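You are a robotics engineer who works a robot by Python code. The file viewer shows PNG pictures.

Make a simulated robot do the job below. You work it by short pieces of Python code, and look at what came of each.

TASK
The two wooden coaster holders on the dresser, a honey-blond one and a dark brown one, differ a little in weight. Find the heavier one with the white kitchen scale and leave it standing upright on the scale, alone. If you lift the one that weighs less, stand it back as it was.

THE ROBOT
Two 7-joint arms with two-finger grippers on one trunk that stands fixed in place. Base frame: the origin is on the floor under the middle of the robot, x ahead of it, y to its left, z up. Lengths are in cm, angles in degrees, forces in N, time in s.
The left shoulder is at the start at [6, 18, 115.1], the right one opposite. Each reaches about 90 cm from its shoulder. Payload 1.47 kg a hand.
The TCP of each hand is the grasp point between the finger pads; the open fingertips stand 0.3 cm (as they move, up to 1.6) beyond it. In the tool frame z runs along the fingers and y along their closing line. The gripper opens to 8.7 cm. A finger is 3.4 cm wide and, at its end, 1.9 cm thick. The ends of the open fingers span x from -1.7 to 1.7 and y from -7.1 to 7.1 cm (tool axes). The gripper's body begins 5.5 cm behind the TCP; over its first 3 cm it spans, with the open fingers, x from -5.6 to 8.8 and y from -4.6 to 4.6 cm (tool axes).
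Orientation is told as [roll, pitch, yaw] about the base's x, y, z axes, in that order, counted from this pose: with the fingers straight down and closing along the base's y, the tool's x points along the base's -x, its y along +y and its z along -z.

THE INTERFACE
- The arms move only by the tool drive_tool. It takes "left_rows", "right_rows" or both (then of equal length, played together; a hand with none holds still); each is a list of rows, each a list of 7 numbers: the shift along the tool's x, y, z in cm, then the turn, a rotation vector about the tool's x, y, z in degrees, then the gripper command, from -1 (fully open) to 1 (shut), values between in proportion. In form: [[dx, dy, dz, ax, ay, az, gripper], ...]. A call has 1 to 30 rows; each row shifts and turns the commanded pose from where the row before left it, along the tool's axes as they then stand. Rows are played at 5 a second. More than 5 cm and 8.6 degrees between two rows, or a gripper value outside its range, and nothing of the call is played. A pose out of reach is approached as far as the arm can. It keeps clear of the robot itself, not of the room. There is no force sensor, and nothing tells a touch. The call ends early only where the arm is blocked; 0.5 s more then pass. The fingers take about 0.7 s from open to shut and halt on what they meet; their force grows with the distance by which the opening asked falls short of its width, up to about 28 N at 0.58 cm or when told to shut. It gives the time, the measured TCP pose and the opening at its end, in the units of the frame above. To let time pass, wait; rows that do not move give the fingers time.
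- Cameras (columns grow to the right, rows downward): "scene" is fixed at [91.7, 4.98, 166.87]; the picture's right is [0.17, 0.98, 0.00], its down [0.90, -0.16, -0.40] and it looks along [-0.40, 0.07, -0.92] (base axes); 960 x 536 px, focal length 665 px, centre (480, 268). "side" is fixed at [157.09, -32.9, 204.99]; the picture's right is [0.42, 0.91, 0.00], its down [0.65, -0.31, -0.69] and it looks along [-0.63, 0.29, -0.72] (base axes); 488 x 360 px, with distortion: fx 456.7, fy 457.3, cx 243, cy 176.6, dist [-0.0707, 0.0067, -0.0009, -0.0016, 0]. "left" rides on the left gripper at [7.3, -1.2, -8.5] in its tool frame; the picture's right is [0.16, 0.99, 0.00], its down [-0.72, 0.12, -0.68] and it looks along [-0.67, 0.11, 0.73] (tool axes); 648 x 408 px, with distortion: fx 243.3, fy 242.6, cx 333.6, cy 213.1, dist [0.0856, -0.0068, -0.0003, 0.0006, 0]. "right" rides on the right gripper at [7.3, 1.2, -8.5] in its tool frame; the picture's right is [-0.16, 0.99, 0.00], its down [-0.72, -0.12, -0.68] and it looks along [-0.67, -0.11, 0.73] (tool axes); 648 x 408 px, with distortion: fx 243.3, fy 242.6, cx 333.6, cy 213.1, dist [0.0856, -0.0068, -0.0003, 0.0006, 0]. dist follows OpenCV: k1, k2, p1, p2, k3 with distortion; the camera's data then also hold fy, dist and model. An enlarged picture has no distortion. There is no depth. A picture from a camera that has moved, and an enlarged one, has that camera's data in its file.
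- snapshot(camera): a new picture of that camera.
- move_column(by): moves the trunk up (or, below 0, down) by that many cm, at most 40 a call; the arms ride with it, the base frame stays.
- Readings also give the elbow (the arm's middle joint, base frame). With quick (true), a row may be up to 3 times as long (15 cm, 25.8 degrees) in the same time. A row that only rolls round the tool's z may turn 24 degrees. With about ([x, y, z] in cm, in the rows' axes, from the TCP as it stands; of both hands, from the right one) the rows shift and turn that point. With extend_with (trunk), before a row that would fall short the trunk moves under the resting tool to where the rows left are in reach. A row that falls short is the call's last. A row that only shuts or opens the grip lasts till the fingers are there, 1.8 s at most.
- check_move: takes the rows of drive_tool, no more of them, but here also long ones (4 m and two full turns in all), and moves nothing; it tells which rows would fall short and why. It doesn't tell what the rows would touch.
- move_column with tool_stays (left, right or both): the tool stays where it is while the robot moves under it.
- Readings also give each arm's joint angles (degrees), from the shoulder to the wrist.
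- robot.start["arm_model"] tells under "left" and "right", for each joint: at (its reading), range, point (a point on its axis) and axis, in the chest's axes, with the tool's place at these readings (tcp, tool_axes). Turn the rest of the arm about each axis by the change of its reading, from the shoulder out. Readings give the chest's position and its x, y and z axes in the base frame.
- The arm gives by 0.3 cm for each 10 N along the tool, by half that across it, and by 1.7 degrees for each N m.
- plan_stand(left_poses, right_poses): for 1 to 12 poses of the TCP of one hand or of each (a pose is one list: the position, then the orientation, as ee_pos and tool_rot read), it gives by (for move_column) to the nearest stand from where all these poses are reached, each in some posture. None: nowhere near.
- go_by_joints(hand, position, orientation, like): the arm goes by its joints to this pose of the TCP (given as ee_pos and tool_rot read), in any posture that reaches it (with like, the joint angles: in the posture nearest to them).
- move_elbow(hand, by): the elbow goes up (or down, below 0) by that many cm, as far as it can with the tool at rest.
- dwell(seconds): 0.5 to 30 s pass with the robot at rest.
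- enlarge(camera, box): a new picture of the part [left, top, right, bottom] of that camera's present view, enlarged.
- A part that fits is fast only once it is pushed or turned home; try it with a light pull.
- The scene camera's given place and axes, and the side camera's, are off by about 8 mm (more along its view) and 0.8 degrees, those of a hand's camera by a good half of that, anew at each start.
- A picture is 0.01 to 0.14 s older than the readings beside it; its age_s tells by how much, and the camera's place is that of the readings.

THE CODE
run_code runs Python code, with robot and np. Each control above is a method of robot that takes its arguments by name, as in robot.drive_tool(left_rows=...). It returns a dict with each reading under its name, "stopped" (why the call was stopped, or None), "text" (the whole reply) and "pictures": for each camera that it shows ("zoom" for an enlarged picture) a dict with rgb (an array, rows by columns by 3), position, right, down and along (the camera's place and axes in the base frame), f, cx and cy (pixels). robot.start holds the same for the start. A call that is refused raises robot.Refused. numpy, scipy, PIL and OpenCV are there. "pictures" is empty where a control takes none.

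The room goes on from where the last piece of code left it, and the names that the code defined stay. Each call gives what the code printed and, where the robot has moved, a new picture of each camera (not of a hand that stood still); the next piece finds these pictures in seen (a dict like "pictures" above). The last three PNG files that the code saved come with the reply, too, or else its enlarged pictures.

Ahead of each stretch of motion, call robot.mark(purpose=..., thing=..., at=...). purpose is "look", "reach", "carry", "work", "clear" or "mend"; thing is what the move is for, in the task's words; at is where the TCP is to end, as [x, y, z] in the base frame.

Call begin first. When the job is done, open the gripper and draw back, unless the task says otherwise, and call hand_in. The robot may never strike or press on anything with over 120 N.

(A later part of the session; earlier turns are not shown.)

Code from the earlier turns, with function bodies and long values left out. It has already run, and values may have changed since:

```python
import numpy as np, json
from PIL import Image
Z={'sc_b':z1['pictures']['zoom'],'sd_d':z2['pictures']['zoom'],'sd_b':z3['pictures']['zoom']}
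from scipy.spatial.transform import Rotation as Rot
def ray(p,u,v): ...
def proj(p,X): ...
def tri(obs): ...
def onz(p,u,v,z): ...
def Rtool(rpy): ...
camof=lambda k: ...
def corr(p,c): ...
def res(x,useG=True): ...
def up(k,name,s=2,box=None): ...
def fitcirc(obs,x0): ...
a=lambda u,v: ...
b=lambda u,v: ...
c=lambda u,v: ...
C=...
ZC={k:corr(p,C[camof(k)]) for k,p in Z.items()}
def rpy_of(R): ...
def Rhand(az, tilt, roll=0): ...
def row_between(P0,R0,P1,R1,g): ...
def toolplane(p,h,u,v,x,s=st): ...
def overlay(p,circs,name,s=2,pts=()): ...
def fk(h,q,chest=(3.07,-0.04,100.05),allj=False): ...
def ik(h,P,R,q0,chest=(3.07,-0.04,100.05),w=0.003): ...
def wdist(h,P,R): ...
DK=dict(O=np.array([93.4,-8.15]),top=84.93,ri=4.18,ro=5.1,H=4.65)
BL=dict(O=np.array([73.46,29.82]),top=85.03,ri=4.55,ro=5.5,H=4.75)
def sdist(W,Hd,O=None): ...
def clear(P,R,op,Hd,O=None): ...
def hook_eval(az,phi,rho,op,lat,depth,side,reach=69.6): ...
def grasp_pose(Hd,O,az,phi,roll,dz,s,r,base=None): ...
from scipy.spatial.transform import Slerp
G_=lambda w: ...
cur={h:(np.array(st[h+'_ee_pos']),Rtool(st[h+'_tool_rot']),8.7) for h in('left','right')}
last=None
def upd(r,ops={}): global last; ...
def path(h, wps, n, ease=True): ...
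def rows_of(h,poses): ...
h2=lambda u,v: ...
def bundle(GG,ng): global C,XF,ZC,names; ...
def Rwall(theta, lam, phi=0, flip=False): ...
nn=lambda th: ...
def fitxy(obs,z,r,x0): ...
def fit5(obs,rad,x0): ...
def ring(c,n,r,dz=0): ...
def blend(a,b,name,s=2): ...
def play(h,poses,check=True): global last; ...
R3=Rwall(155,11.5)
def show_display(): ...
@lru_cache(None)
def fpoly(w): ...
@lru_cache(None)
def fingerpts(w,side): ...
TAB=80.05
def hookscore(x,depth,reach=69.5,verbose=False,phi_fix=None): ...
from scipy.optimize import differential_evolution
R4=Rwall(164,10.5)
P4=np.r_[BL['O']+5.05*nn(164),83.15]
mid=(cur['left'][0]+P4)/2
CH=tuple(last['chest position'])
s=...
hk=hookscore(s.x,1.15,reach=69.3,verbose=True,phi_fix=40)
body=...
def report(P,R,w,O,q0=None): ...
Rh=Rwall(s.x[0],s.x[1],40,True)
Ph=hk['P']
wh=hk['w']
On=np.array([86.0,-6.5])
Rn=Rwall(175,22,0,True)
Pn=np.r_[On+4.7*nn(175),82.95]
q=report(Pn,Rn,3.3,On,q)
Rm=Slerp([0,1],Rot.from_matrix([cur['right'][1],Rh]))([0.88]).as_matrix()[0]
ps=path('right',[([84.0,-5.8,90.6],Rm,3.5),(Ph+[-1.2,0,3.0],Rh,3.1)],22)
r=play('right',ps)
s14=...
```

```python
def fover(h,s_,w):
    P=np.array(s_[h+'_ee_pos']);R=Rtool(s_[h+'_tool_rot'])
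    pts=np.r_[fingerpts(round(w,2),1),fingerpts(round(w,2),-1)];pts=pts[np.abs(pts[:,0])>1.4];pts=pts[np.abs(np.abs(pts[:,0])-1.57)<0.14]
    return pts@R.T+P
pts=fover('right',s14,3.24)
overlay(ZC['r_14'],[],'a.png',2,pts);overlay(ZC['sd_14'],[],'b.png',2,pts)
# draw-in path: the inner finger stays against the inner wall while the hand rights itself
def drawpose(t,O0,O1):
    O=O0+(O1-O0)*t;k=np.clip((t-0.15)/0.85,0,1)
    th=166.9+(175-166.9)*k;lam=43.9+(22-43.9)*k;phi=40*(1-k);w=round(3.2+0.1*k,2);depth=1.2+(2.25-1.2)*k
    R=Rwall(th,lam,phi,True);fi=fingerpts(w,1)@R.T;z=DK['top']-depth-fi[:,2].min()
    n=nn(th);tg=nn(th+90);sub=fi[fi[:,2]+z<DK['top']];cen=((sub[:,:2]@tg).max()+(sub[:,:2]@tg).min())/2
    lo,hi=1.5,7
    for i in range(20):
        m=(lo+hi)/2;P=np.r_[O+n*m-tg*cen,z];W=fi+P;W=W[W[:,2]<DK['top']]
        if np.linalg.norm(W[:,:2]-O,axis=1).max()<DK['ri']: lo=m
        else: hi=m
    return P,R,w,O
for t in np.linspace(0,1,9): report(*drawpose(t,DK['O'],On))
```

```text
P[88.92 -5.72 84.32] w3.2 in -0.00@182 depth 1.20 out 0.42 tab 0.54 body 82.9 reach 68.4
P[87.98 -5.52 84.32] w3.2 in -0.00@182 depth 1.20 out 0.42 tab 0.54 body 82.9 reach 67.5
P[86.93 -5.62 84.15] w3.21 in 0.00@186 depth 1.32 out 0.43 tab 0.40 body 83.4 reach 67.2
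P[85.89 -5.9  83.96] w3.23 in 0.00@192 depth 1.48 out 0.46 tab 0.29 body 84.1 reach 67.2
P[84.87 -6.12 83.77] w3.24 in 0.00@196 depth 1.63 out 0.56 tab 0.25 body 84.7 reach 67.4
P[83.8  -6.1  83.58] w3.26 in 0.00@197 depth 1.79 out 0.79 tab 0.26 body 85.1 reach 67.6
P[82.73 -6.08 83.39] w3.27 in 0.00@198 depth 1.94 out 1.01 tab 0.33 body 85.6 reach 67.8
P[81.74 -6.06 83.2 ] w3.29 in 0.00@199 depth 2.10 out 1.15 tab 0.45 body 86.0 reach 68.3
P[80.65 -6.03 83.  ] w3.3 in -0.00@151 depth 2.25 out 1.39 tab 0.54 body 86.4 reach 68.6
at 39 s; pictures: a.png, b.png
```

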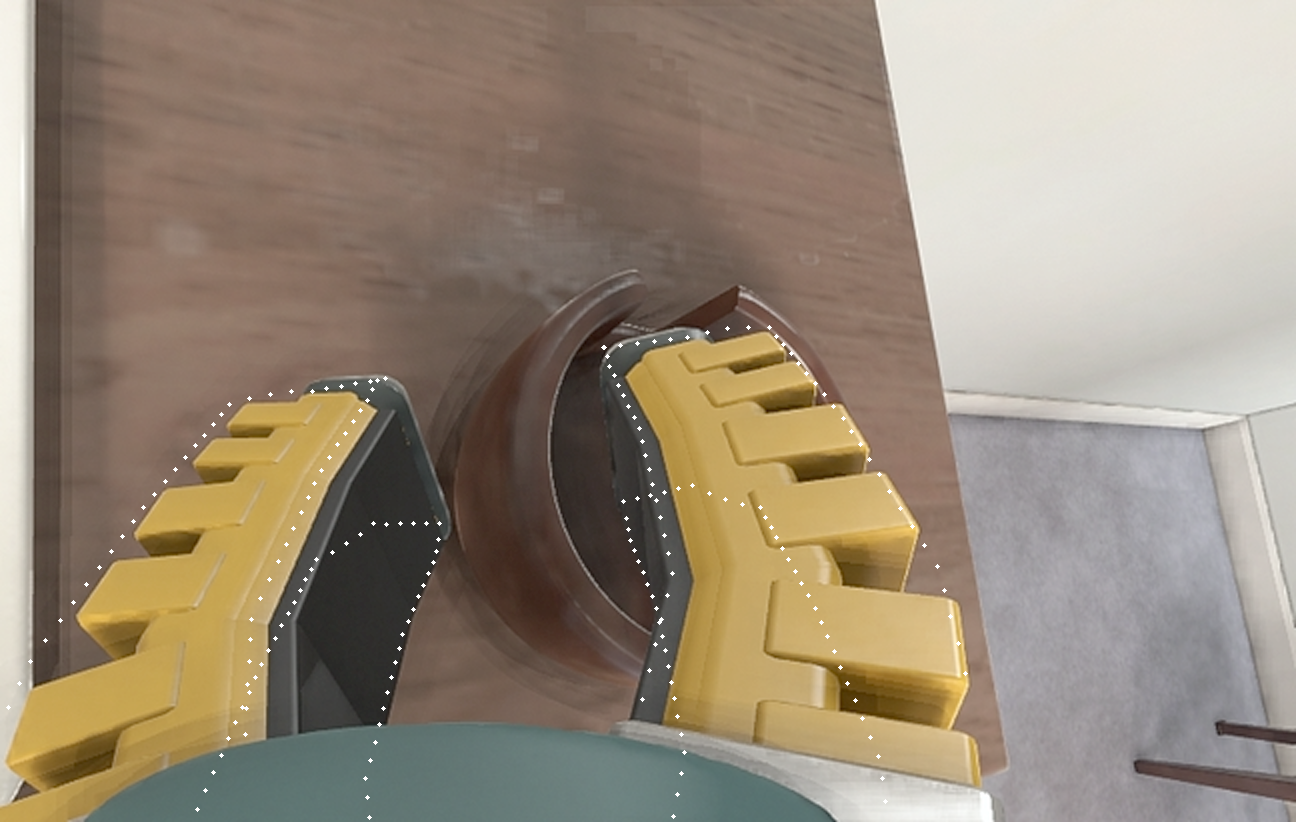

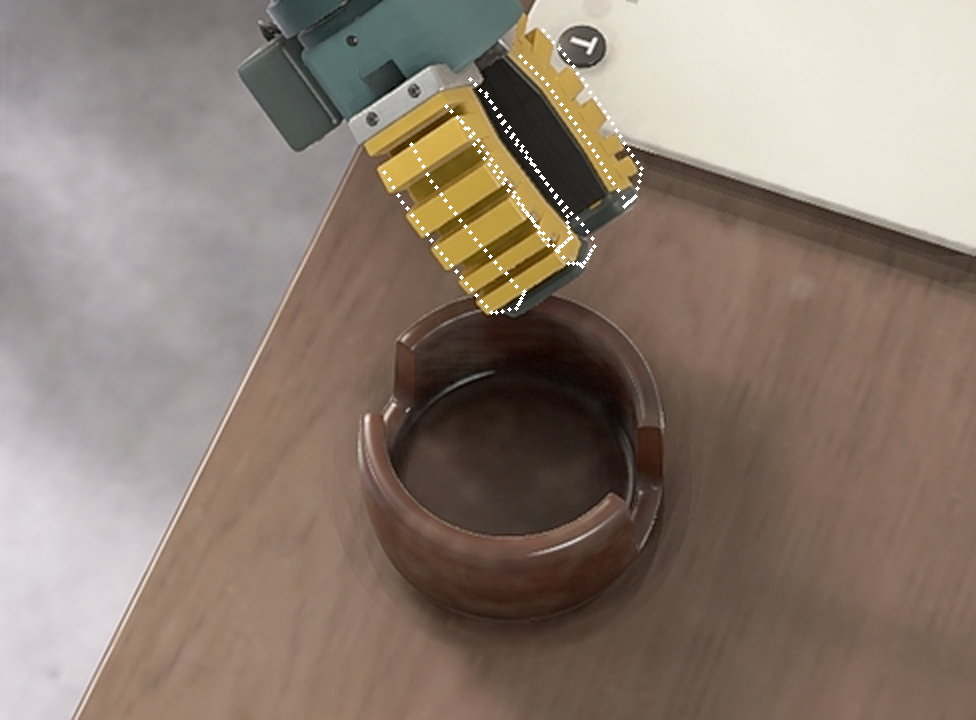

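```python
off=np.array([0.12,-0.14,0.14])
dd=(On-DK['O'])/np.linalg.norm(On-DK['O'])
robot.mark(purpose='reach',thing='dark brown coaster holder',at=[float(x) for x in Ph.round(1)])
r=play('right',path('right',[(Ph+off+[-0.4,0,1.1],Rh,3.1),(Ph+off,Rh,3.1)],6))
s15=dict(last);Z['r_15']=robot.enlarge(camera='right',box=[170,20,570,320])['pictures']['zoom']
Pp=Ph+off+np.r_[dd*2.6,0]
robot.mark(purpose='work',thing='dark brown coaster holder',at=[float(x) for x in Pp.round(1)])
if r and r['stopped'] is None and np.abs(np.array(r['right_ee_pos'])-Ph).max()<0.35:
    r=play('right',path('right',[(Pp,Rh,3.1)],5))
    s16=dict(last)
    Z['r_16']=robot.enlarge(camera='right',box=[170,20,570,320])['pictures']['zoom']
    Z['sd_16']=robot.enlarge(camera='side',box=[175,240,265,320])['pictures']['zoom']
```

```text
t 40.8 stopped None [89.77, -4.71, 84.29] [44.2, 39.9, -102.7] w 3.24 [-9.2, 81.5, -18.0, 31.8, 38.3, 17.7, 93.3] err [-0.05  0.01 -0.22] [-0.2 -0.2  0.2] chest [3.02, 0.04, 100.09]
t 42.3 stopped None [87.17, -4.23, 84.53] [44.3, 39.9, -102.6] w 3.29 [-8.3, 73.2, -7.9, 48.7, 38.9, 7.9, 83.1] err [-0.11 -0.07  0.02] [-0.2 -0.3  0.3] chest [3.03, 0.04, 100.09]
at 42 s; pictures: scene, right, side, 199_zoom.png, 202_zoom.png, 203_zoom.png
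```

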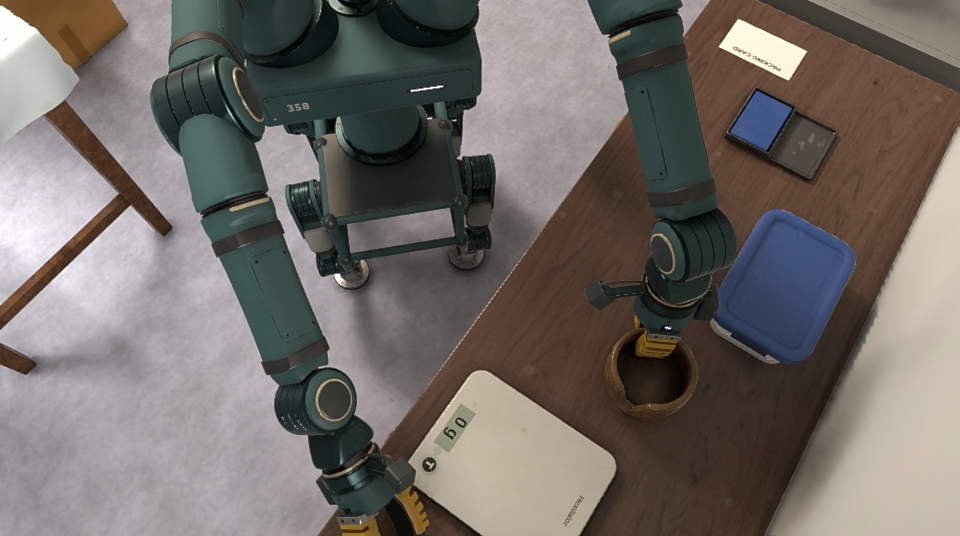

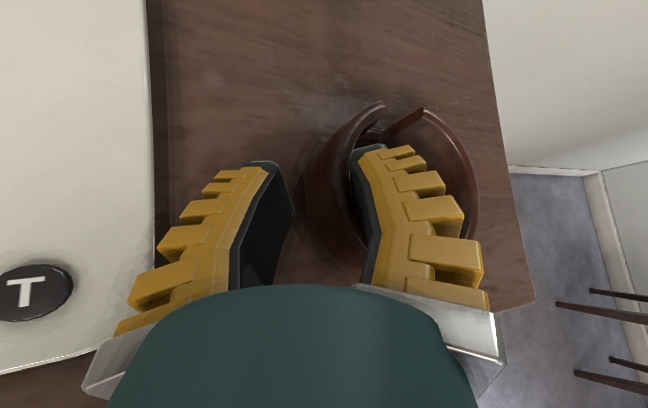

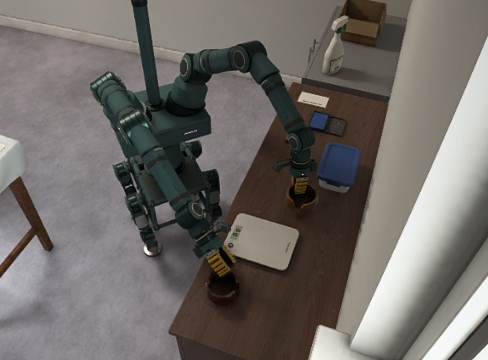

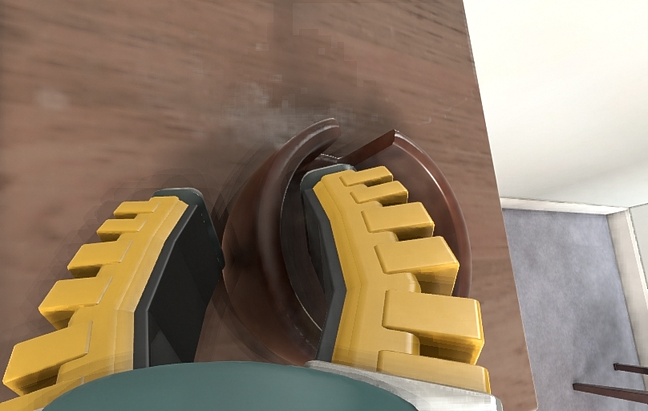

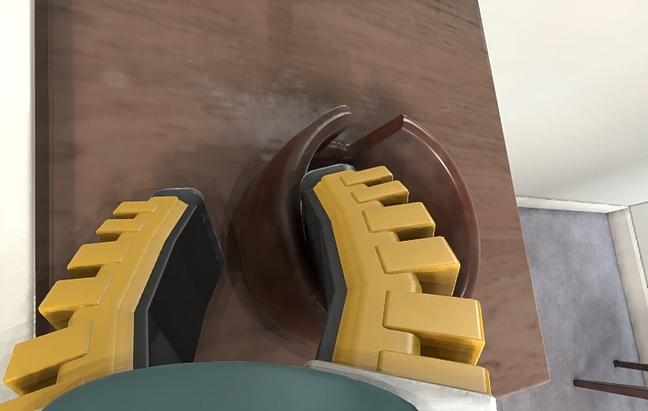

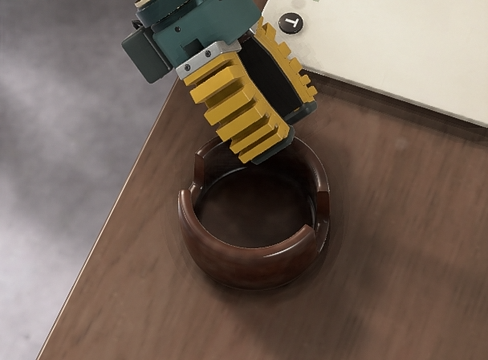

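```python
for k in Z: ZC[k]=corr(Z[k],C[camof(k)])
up('sd_16','a.png',4,[160,110,350,310]);up('r_16','b.png',3,[220,80,500,360])
```

```text
at 42 s; pictures: a.png, b.png
```

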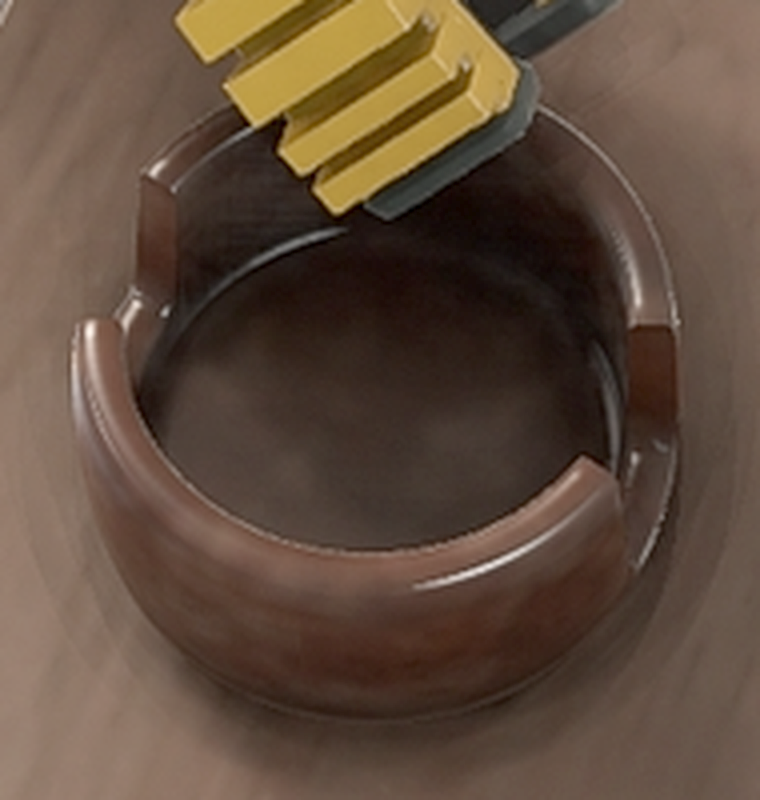

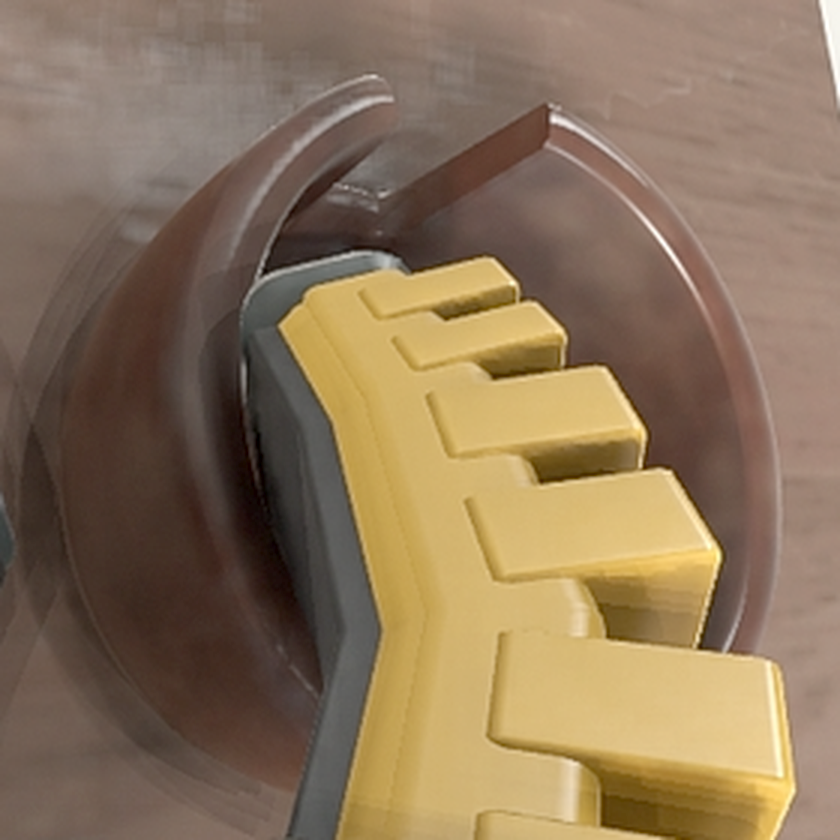

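```python
A_=lambda u,v:(ZC['sd_16'],160+(u+.5)/4-.5,110+(v+.5)/4-.5)
B_=lambda u,v:(ZC['r_16'],220+(u+.5)/3-.5,80+(v+.5)/3-.5)
ob=[A_(*q) for q in[(122,350),(150,440),(230,515),(360,550),(480,532),(570,470),(628,300),(590,205),(200,165)]]+[B_(*q) for q in[(560,157),(650,232),(720,350),(748,480),(735,620),(265,255),(245,350),(255,470)]]
c16,n16=fit5(ob,4.19,[91.7,-7.7,84.7])
O16=fitxy(ob,84.72,4.19,[91.7,-7.7]);print(O16);O16=O16[0]
for nm,q in dict(n1=A_(160,185),n2=A_(97,322),n3=A_(605,478),n4=A_(650,326)).items():
    X=onz(*q,84.7);print(nm,X.round(2),(np.degrees(np.arctan2(*(X[:2]-O16)[::-1]))%360).round(0))
for nm,q in dict(n1=a(187,182),n2=a(125,300),n3=a(557,455),n4=a(603,322)).items():
    X=onz(*q,84.7);print('start',nm,X.round(2),(np.degrees(np.arctan2(*(X[:2]-DK['O'])[::-1]))%360).round(0))
report(np.array(s16['right_ee_pos']),Rtool(s16['right_tool_rot']),3.25,O16)
def drawpose(t,O0,O1,tg0):
    O=O0+(O1-O0)*t;k=t
    th=166.9+(175-166.9)*k;lam=43.9+(22-43.9)*k;phi=40*(1-k);w=round(3.2+0.1*k,2);depth=1.05+(2.2-1.05)*k**1.9
    R=Rwall(th,lam,phi,True);fi=fingerpts(w,1)@R.T;z=DK['top']-depth-fi[:,2].min()
    n=nn(th);tg=nn(th+90);cen=tg0*(1-k)**1.3
    lo,hi=1.5,7
    for i in range(20):
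        m=(lo+hi)/2;P=np.r_[O+n*m+tg*cen,z];W=fi+P;W=W[W[:,2]<DK['top']]
        if np.linalg.norm(W[:,:2]-O,axis=1).max()<DK['ri']: lo=m
        else: hi=m
    return P,R,w,O
tg0=(np.array(s16['right_ee_pos'])[:2]-O16)@nn(166.9+90);print(tg0)
q=np.array(last['right_joint angles'])
for t in np.linspace(0,1,9): q=report(*drawpose(t,O16,On,tg0),q)
```

```text
centre [92.05 -7.68 84.7 ] tilt 1.1 toward 30.0 res [ 0.03  0.07  0.02 -0.04  0.03  0.04  0.04  0.02  0.04 -0.02  0.02  0.02
 -0.04  0.02  0.01  0.01  0.01]
(array([92.02, -7.69]), array([ 0.01,  0.06,  0.04,  0.02,  0.1 ,  0.1 ,  0.05,  0.01,  0.03,
       -0.09, -0.07, -0.05, -0.07,  0.02,  0.02,  0.  , -0.02]))
n1 [88.15 -9.96 84.7 ] 210.0
n2 [ 90.13 -11.89  84.7 ] 246.0
n3 [96.26 -5.37 84.7 ] 29.0
n4 [94.01 -3.54 84.7 ] 64.0
start n1 [ 89.45 -10.2   84.7 ] 207.0
start n2 [ 91.35 -12.26  84.7 ] 242.0
start n3 [97.81 -6.02 84.7 ] 26.0
start n4 [95.6  -4.06 84.7 ] 63.0
P[87.17 -4.23 84.53] w3.25 in -0.06@167 depth 0.96 out 1.22 tab 0.73 body 83.1 reach 66.8
-2.270698005716772
P[87.37 -4.28 84.47] w3.2 in -0.00@167 depth 1.05 out 1.02 tab 0.69 body 83.1 reach 67.0 [-8. 73. -8. 48. 39.  8. 83.] 0.0
P[86.42 -4.55 84.4 ] w3.21 in -0.00@173 depth 1.07 out 0.97 tab 0.66 body 83.7 reach 66.8 [-11.  73. -15.  49.  37.  14.  87.] 0.0
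P[85.37 -4.79 84.31] w3.22 in 0.00@176 depth 1.13 out 1.09 tab 0.63 body 84.4 reach 66.7 [-14.  72. -21.  50.  35.  19.  90.] 0.0
P[84.5  -5.06 84.18] w3.24 in 0.00@181 depth 1.23 out 1.13 tab 0.62 body 84.9 reach 66.8 [-16.  72. -26.  49.  32.  24.  92.] 0.0
P[83.86 -5.34 84.02] w3.25 in 0.00@135 depth 1.36 out 0.99 tab 0.62 body 85.3 reach 67.2 [-18.  74. -30.  47.  29.  29.  95.] 0.0
P[82.98 -5.56 83.83] w3.26 in 0.00@140 depth 1.52 out 1.15 tab 0.63 body 85.7 reach 67.4 [-19.  74. -33.  46.  26.  35.  96.] 0.0
P[82.18 -5.76 83.6 ] w3.28 in 0.00@145 depth 1.72 out 1.24 tab 0.63 body 86.0 reach 67.8 [-21.  76. -36.  44.  23.  40.  98.] 0.0
P[81.43 -5.93 83.34] w3.29 in 0.00@197 depth 1.94 out 1.30 tab 0.65 body 86.2 reach 68.2 [-22.  77. -39.  41.  21.  45.  99.] 0.0
P[80.65 -6.03 83.05] w3.3 in -0.00@151 depth 2.20 out 1.39 tab 0.59 body 86.4 reach 68.6 [-22.  79. -42.  38.  18.  50. 100.] 0.0
at 42 s; pictures: none, as the robot has not moved
```

```python
O1=On-0.6*nn(175)
n_=13;ts=np.arange(1,n_+1)/n_;ts=0.4*ts+0.6*(1-np.cos(np.pi*ts))/2
raw=[drawpose(t,O16,O1,tg0) for t in np.linspace(0,1,15)]
tt=np.linspace(0,1,15);co=[np.polyfit(tt,[r_[0][i] for r_ in raw],3) for i in range(3)]
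Pf=lambda t:np.array([np.polyval(c_,t) for c_ in co])
off2=np.array([0.08,0.0,0.08]);d0=cur['right'][0]-(Pf(0)+off2)
ps=[]
for t in ts:
    _,R,w,O=drawpose(t,O16,O1,tg0);ps.append((Pf(t)+off2+d0*(1-t)**2,R,w))
report(ps[-1][0],ps[-1][1],3.3,O1)
robot.mark(purpose='work',thing='dark brown coaster holder',at=[float(x) for x in ps[-1][0].round(1)])
r=play('right',ps)
s17=dict(last)
Z['r_17']=robot.enlarge(camera='right',box=[170,20,570,320])['pictures']['zoom']
Z['sd_17']=robot.enlarge(camera='side',box=[175,230,265,310])['pictures']['zoom']
for k in Z: ZC[k]=corr(Z[k],C[camof(k)])
dc=[(*O1,84.7,4.19),(*O1,84.6,4.95),(*O1,80.1,4.8)]
overlay(ZC['r_17'],dc,'a.png',2);overlay(ZC['sd_17'],dc,'b.png',2);
```

```text
P[81.3  -6.09 83.13] w3.3 in 0.05@199 depth 2.12 out 1.33 tab 0.67 body 86.5 reach 69.2
t 45.1 stopped None [81.26, -6.13, 83.15] [22.2, 0.1, -95.0] w 3.51 [-21.1, 80.5, -42.5, 34.4, 19.1, 52.4, 100.3] err [-0.04 -0.04  0.02] [ 0.1 -0.2 -0. ] chest [3.04, 0.05, 100.09]
at 45 s; pictures: scene, right, side, a.png, b.png
```

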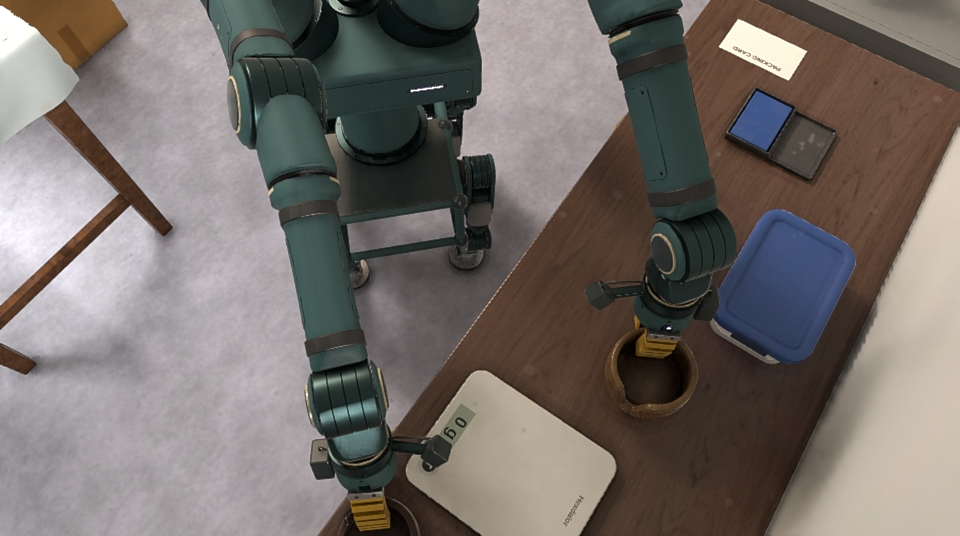

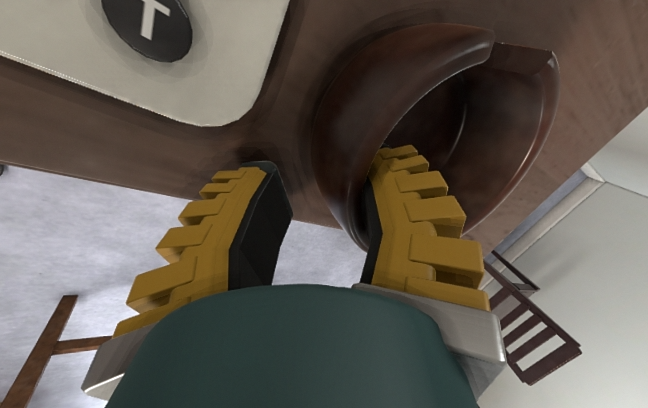

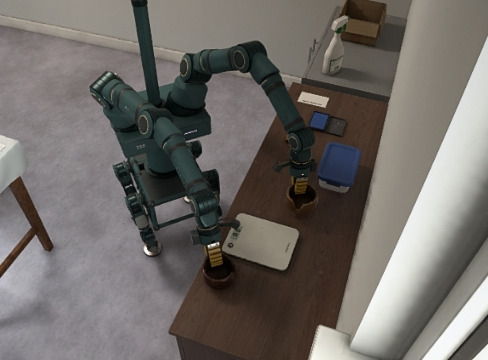

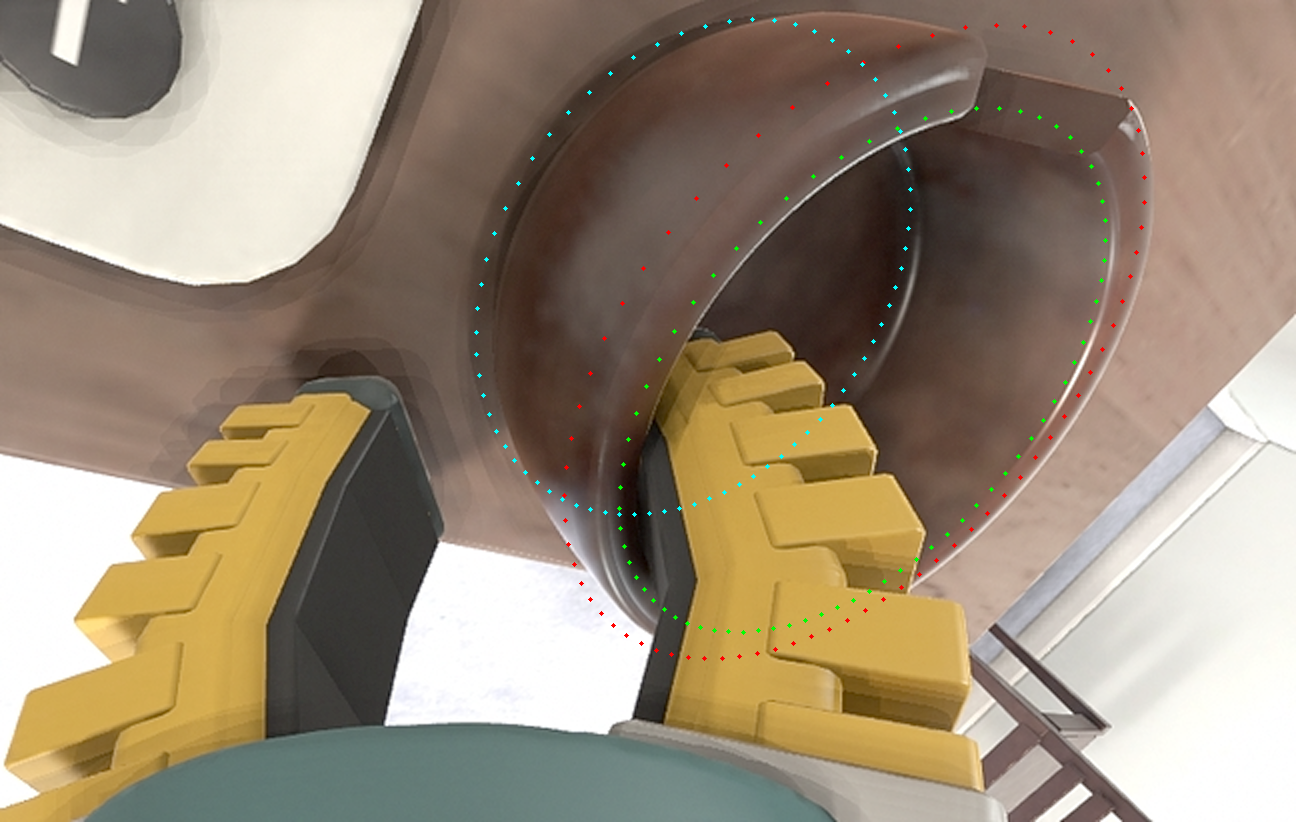

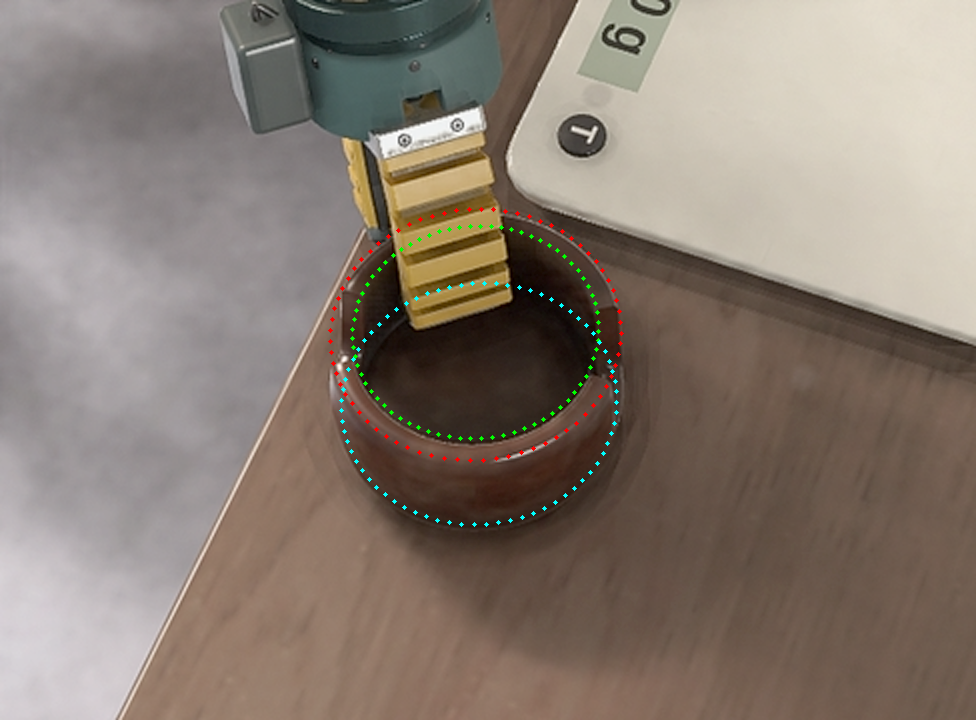

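```python
Pc,Rc,_=cur['right'];Pc=Pc.copy()
robot.mark(purpose='reach',thing='dark brown coaster holder',at=[float(x) for x in (Pc+[0,0,-0.3]).round(1)])
r=play('right',[(Pc+[0,0,-0.05],Rc,2.7),(Pc+[0,0,-0.15],Rc,2.0),(Pc+[0,0,-0.25],Rc,1.3),(Pc+[0,0,-0.3],Rc,0.6),(Pc+[0,0,-0.3],Rc,0)])
s18=dict(last);Z['r_18']=robot.enlarge(camera='right',box=[170,10,600,320])['pictures']['zoom']
PgD=cur['right'][0].copy()
```

```text
t 47.2 stopped None [81.11, -6.06, 82.87] [22.0, 0.1, -95.0] w 0.56 [-20.9, 80.9, -42.5, 33.7, 19.1, 52.8, 100.5] err [-0.19  0.03  0.04] [ 0.1 -0.  -0. ] chest [3.01, 0.05, 100.09]
at 47 s; pictures: scene, right, side, 212_zoom.png
```

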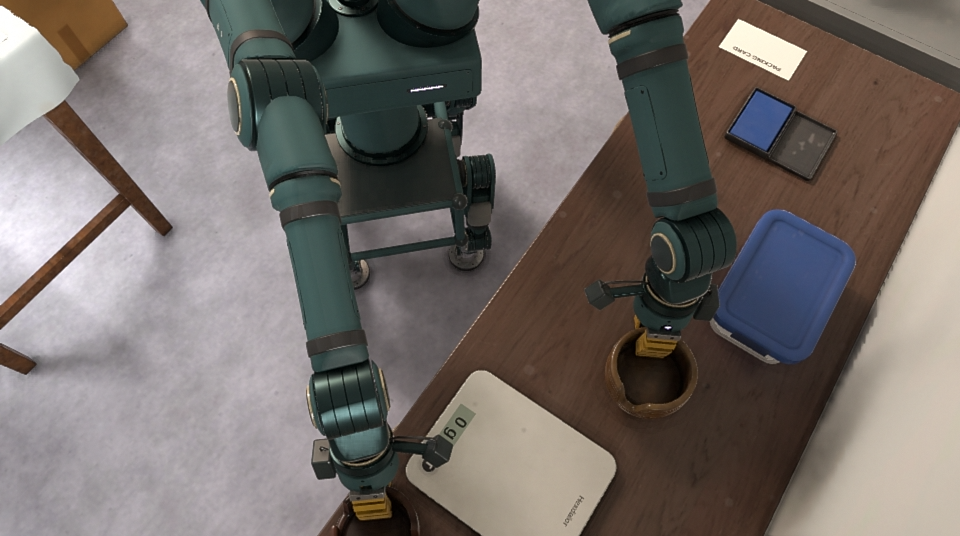

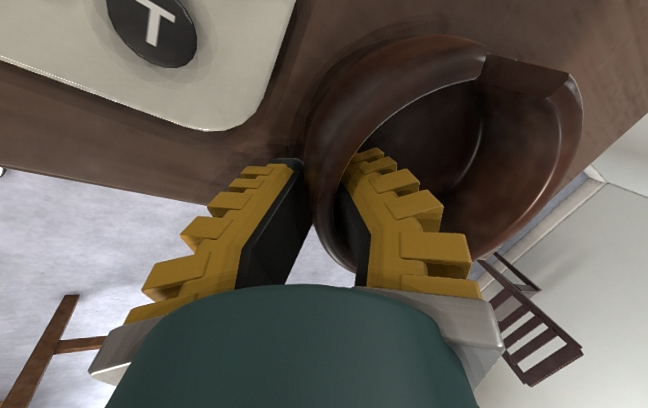

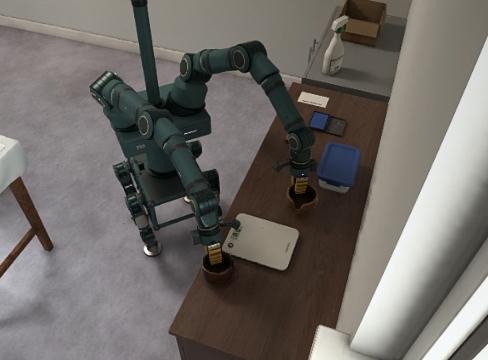

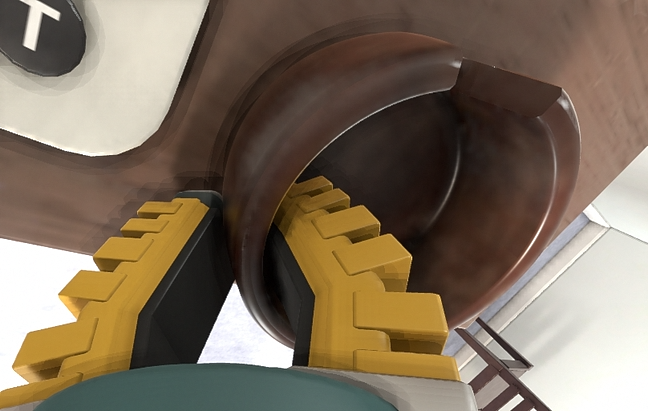

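```python
robot.mark(purpose='carry',thing='dark brown coaster holder',at=[76.9,9.2,84.6])
r=play('right',path('right',[(PgD+[0,0.3,4.2],Rc,0)],7))
s19=dict(last);Z['r_19']=robot.enlarge(camera='right',box=[170,10,600,320])['pictures']['zoom']
Z['sd_19']=robot.enlarge(camera='side',box=[175,220,265,300])['pictures']['zoom']
for k in Z: ZC[k]=corr(Z[k],C[camof(k)])
blend(Z['r_18']['rgb'],Z['r_19']['rgb'],'c.png',1)
up('sd_19','a.png',4,[140,90,330,290]);up('r_19','b.png',2,[200,10,620,380])
```

```text
t 48.9 stopped None [81.3, -5.98, 87.08] [22.0, 0.1, -95.0] w 0.41 [-21.4, 78.7, -42.8, 31.3, 18.3, 57.3, 101.0] err [-0.   -0.19  0.05] [ 0.1 -0.  -0. ] chest [3.04, 0.04, 100.09]
at 49 s; pictures: scene, right, side, c.png, a.png, b.png
```

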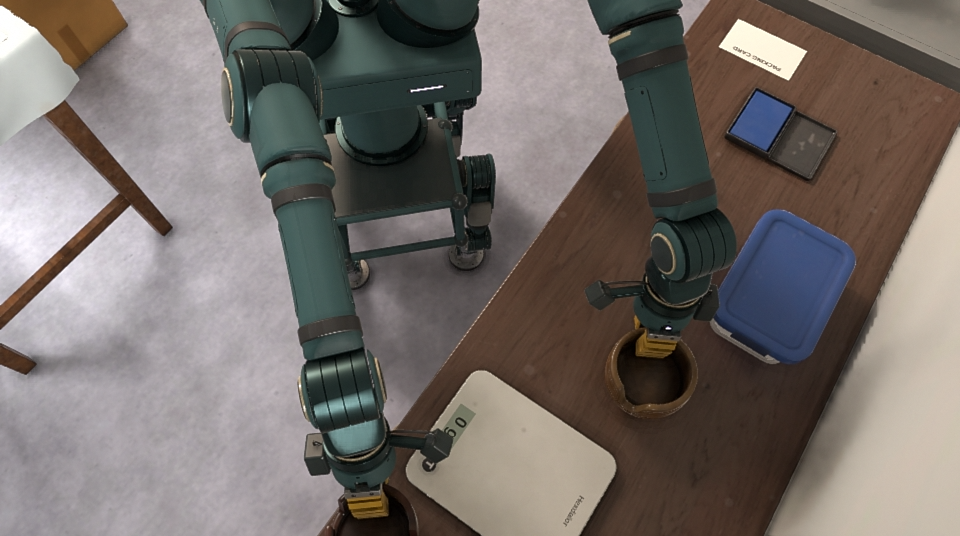

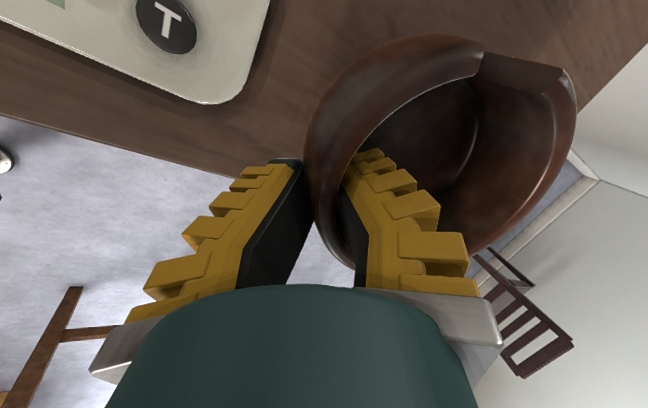

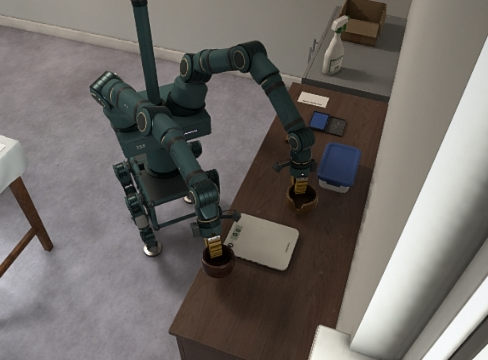

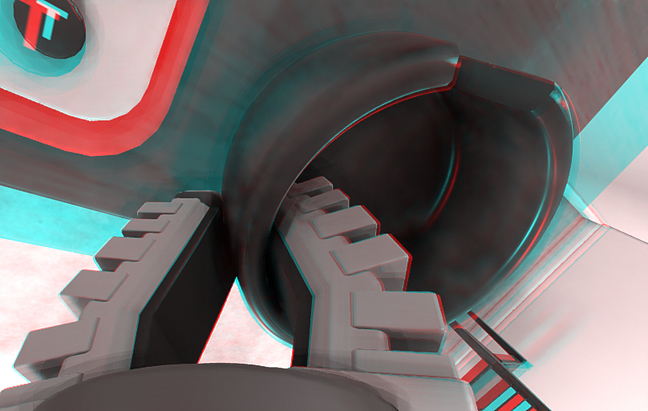

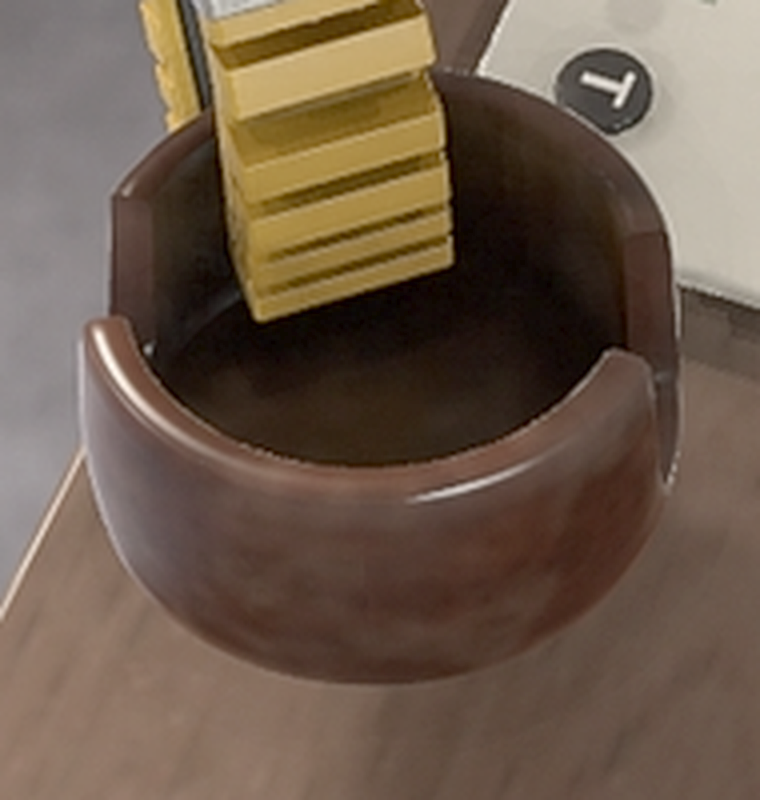

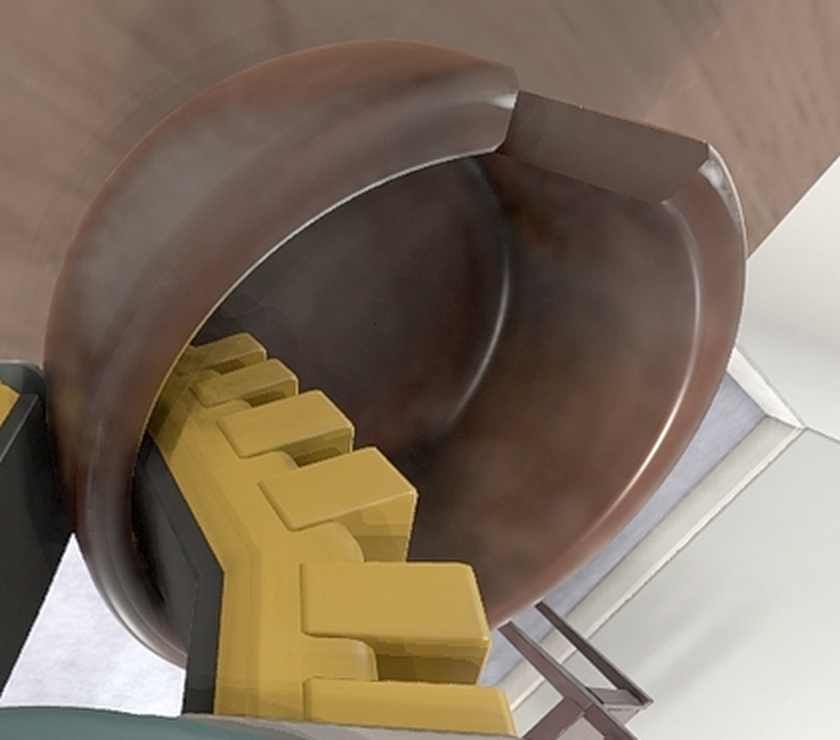

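```python
A_=lambda u,v:(ZC['sd_19'],140+(u+.5)/4-.5,90+(v+.5)/4-.5)
B_=lambda u,v:(ZC['r_19'],200+(u+.5)/2-.5,10+(v+.5)/2-.5)
ob=[A_(*q) for q in[(130,325),(165,388),(250,445),(370,466),(480,450),(560,408),(605,355),(622,225),(155,195)]]+[B_(*q) for q in[(495,152),(400,175),(300,228),(215,305),(160,390),(132,490),(670,205),(693,290),(670,400),(620,490)]]
c19,n19=fit5(ob,4.19,[85.5,-6.3,90])
P19=np.array(s19['right_ee_pos']);R19=Rtool(s19['right_tool_rot'])
cT=R19.T@(c19-P19);nT=R19.T@n19;print('in tool',cT.round(2),nT.round(3))
pts=np.r_[ring(c19,n19,4.19),ring(c19,n19,4.75,-4.65)]
print('lowest',ring(c19,n19,4.75,-4.65)[:,2].min().round(2))
overlay(ZC['r_19'],[],'a.png',2,pts);overlay(ZC['sd_19'],[],'b.png',2,pts)
def placed(R,O,base):
    n=R@nT;c_=R@cT;bot=ring(c_,n,4.75,-4.65);i=np.argmin(bot[:,2]);e=bot[i]
    out=e[:2]-(c_-4.65*n)[:2];out/=np.linalg.norm(out)
    return np.r_[np.array(O)+4.75*out-e[:2],base-e[2]],np.degrees(np.arccos(n[2]))
for O in([81.3,10.8],[80.8,11.0],[80.3,10.8]):
  for th in(185,197):
    for lam in(17,19,21):
        R=Rwall(th,lam,0,True);P,tl=placed(R,O,81.75);print(O,th,lam,P.round(2),'tilt',tl.round(1),'reach',wdist('right',P,R).round(1))
z=robot.enlarge(camera='right',box=[170,10,600,320]);print(z.get('time'),z['text'][:60]);blend(Z['r_19']['rgb'],z['pictures']['zoom']['rgb'],'c.png',1)
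```

```text
centre [85.55 -6.2  89.3 ] tilt 8.6 toward 154.0 res [ 0.02  0.02 -0.01 -0.05  0.01  0.05  0.02  0.03  0.   -0.07 -0.04 -0.
  0.03  0.02 -0.01  0.04 -0.   -0.04  0.01]
in tool [ 0.15  4.78 -0.46] [ 0.055  0.24  -0.969]
lowest 83.99
[81.3, 10.8] 185 17 [76.61 10.5  84.91] tilt 4.4 reach 70.8
[81.3, 10.8] 185 19 [76.51 10.5  84.87] tilt 6.0 reach 70.1
[81.3, 10.8] 185 21 [76.4  10.49 84.85] tilt 7.7 reach 69.4
[81.3, 10.8] 197 17 [76.78  9.54 84.91] tilt 4.4 reach 70.4
[81.3, 10.8] 197 19 [76.67  9.51 84.87] tilt 6.0 reach 69.6
[81.3, 10.8] 197 21 [76.57  9.48 84.85] tilt 7.7 reach 68.9
[80.8, 11.0] 185 17 [76.11 10.7  84.91] tilt 4.4 reach 70.4
[80.8, 11.0] 185 19 [76.01 10.7  84.87] tilt 6.0 reach 69.7
[80.8, 11.0] 185 21 [75.9  10.69 84.85] tilt 7.7 reach 69.0
[80.8, 11.0] 197 17 [76.28  9.74 84.91] tilt 4.4 reach 70.0
[80.8, 11.0] 197 19 [76.17  9.71 84.87] tilt 6.0 reach 69.2
[80.8, 11.0] 197 21 [76.07  9.68 84.85] tilt 7.7 reach 68.5
[80.3, 10.8] 185 17 [75.61 10.5  84.91] tilt 4.4 reach 69.9
[80.3, 10.8] 185 19 [75.51 10.5  84.87] tilt 6.0 reach 69.2
[80.3, 10.8] 185 21 [75.4  10.49 84.85] tilt 7.7 reach 68.5
[80.3, 10.8] 197 17 [75.78  9.54 84.91] tilt 4.4 reach 69.4
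[80.3, 10.8] 197 19 [75.67  9.51 84.87] tilt 6.0 reach 68.7
[80.3, 10.8] 197 21 [75.57  9.48 84.85] tilt 7.7 reach 67.9
None 1.38 times; it has an f, cx and cy of its own
at 49 s; pictures: a.png, b.png, c.png
```

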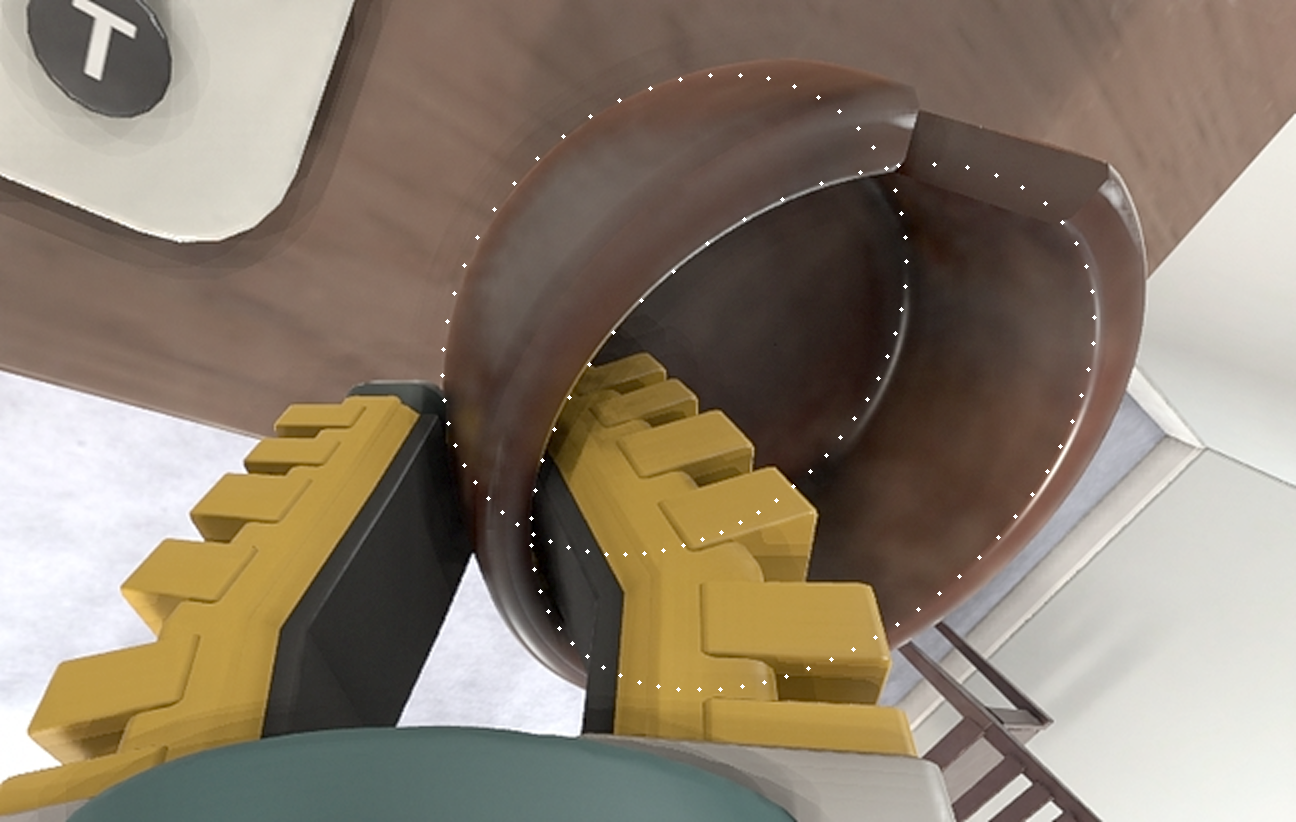

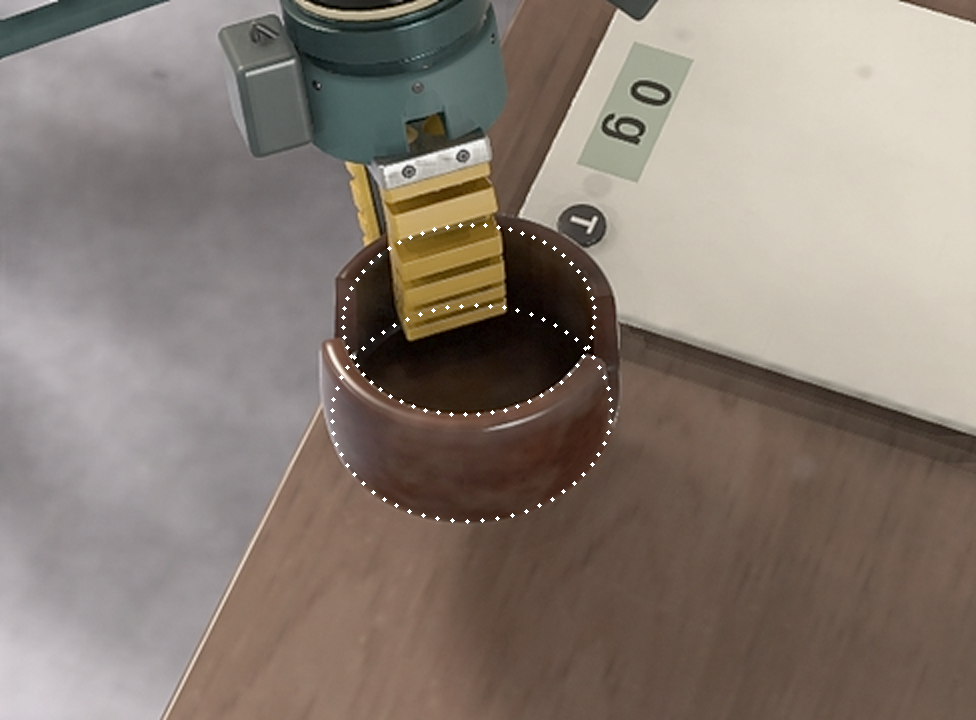

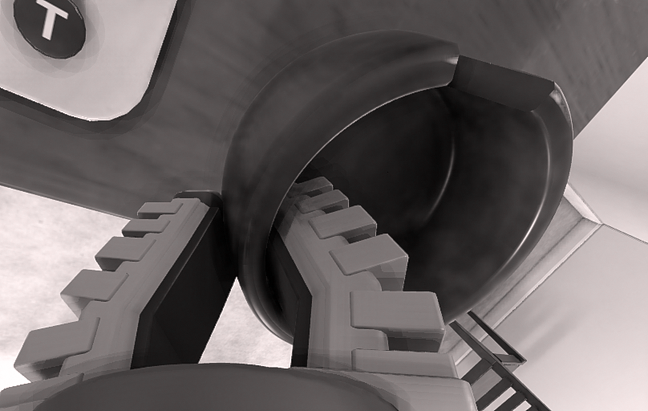

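```python
OSD=np.array([81.0,11.0])
R5=Rwall(192,20.5,3,True);P5,tl=placed(R5,OSD,81.75);print(P5.round(2),tl,wdist('right',P5,R5))
robot.mark(purpose='carry',thing='dark brown coaster holder',at=[float(x) for x in P5.round(1)])
Rm=Slerp([0,1],Rot.from_matrix([Rc,R5]))([0.5]).as_matrix()[0]
mid=(cur['right'][0]+P5)/2;mid[2]=88.4
r=play('right',path('right',[(mid,Rm,0),(P5+[0,-0.6,2.4],R5,0),(P5+[0,0,0.6],R5,0)],16))
if r:
    s20=dict(last);Z['r_20']=robot.enlarge(camera='right',box=[170,10,600,320])['pictures']['zoom']
    blend(Z['r_19']['rgb'],Z['r_20']['rgb'],'a.png',1)
    Z['sd_20']=robot.enlarge(camera='side',box=[215,190,315,275])['pictures']['zoom']
    Image.fromarray(Z['sd_20']['rgb']).resize((976,720)).save('b.png')
```

```text
[76.23  9.96 84.8 ] 6.576872312147677 68.79425190695335
t 52.5 stopped None [76.4, 9.95, 85.5] [20.6, 2.7, -78.1] w 0.41 [-31.7, 80.5, -35.8, 36.1, 18.5, 54.2, 94.5] err [ 0.17 -0.01  0.1 ] [-0.3 -0.2 -0.1] chest [3.05, 0.05, 100.09]
at 53 s; pictures: scene, right, side, a.png, b.png
```

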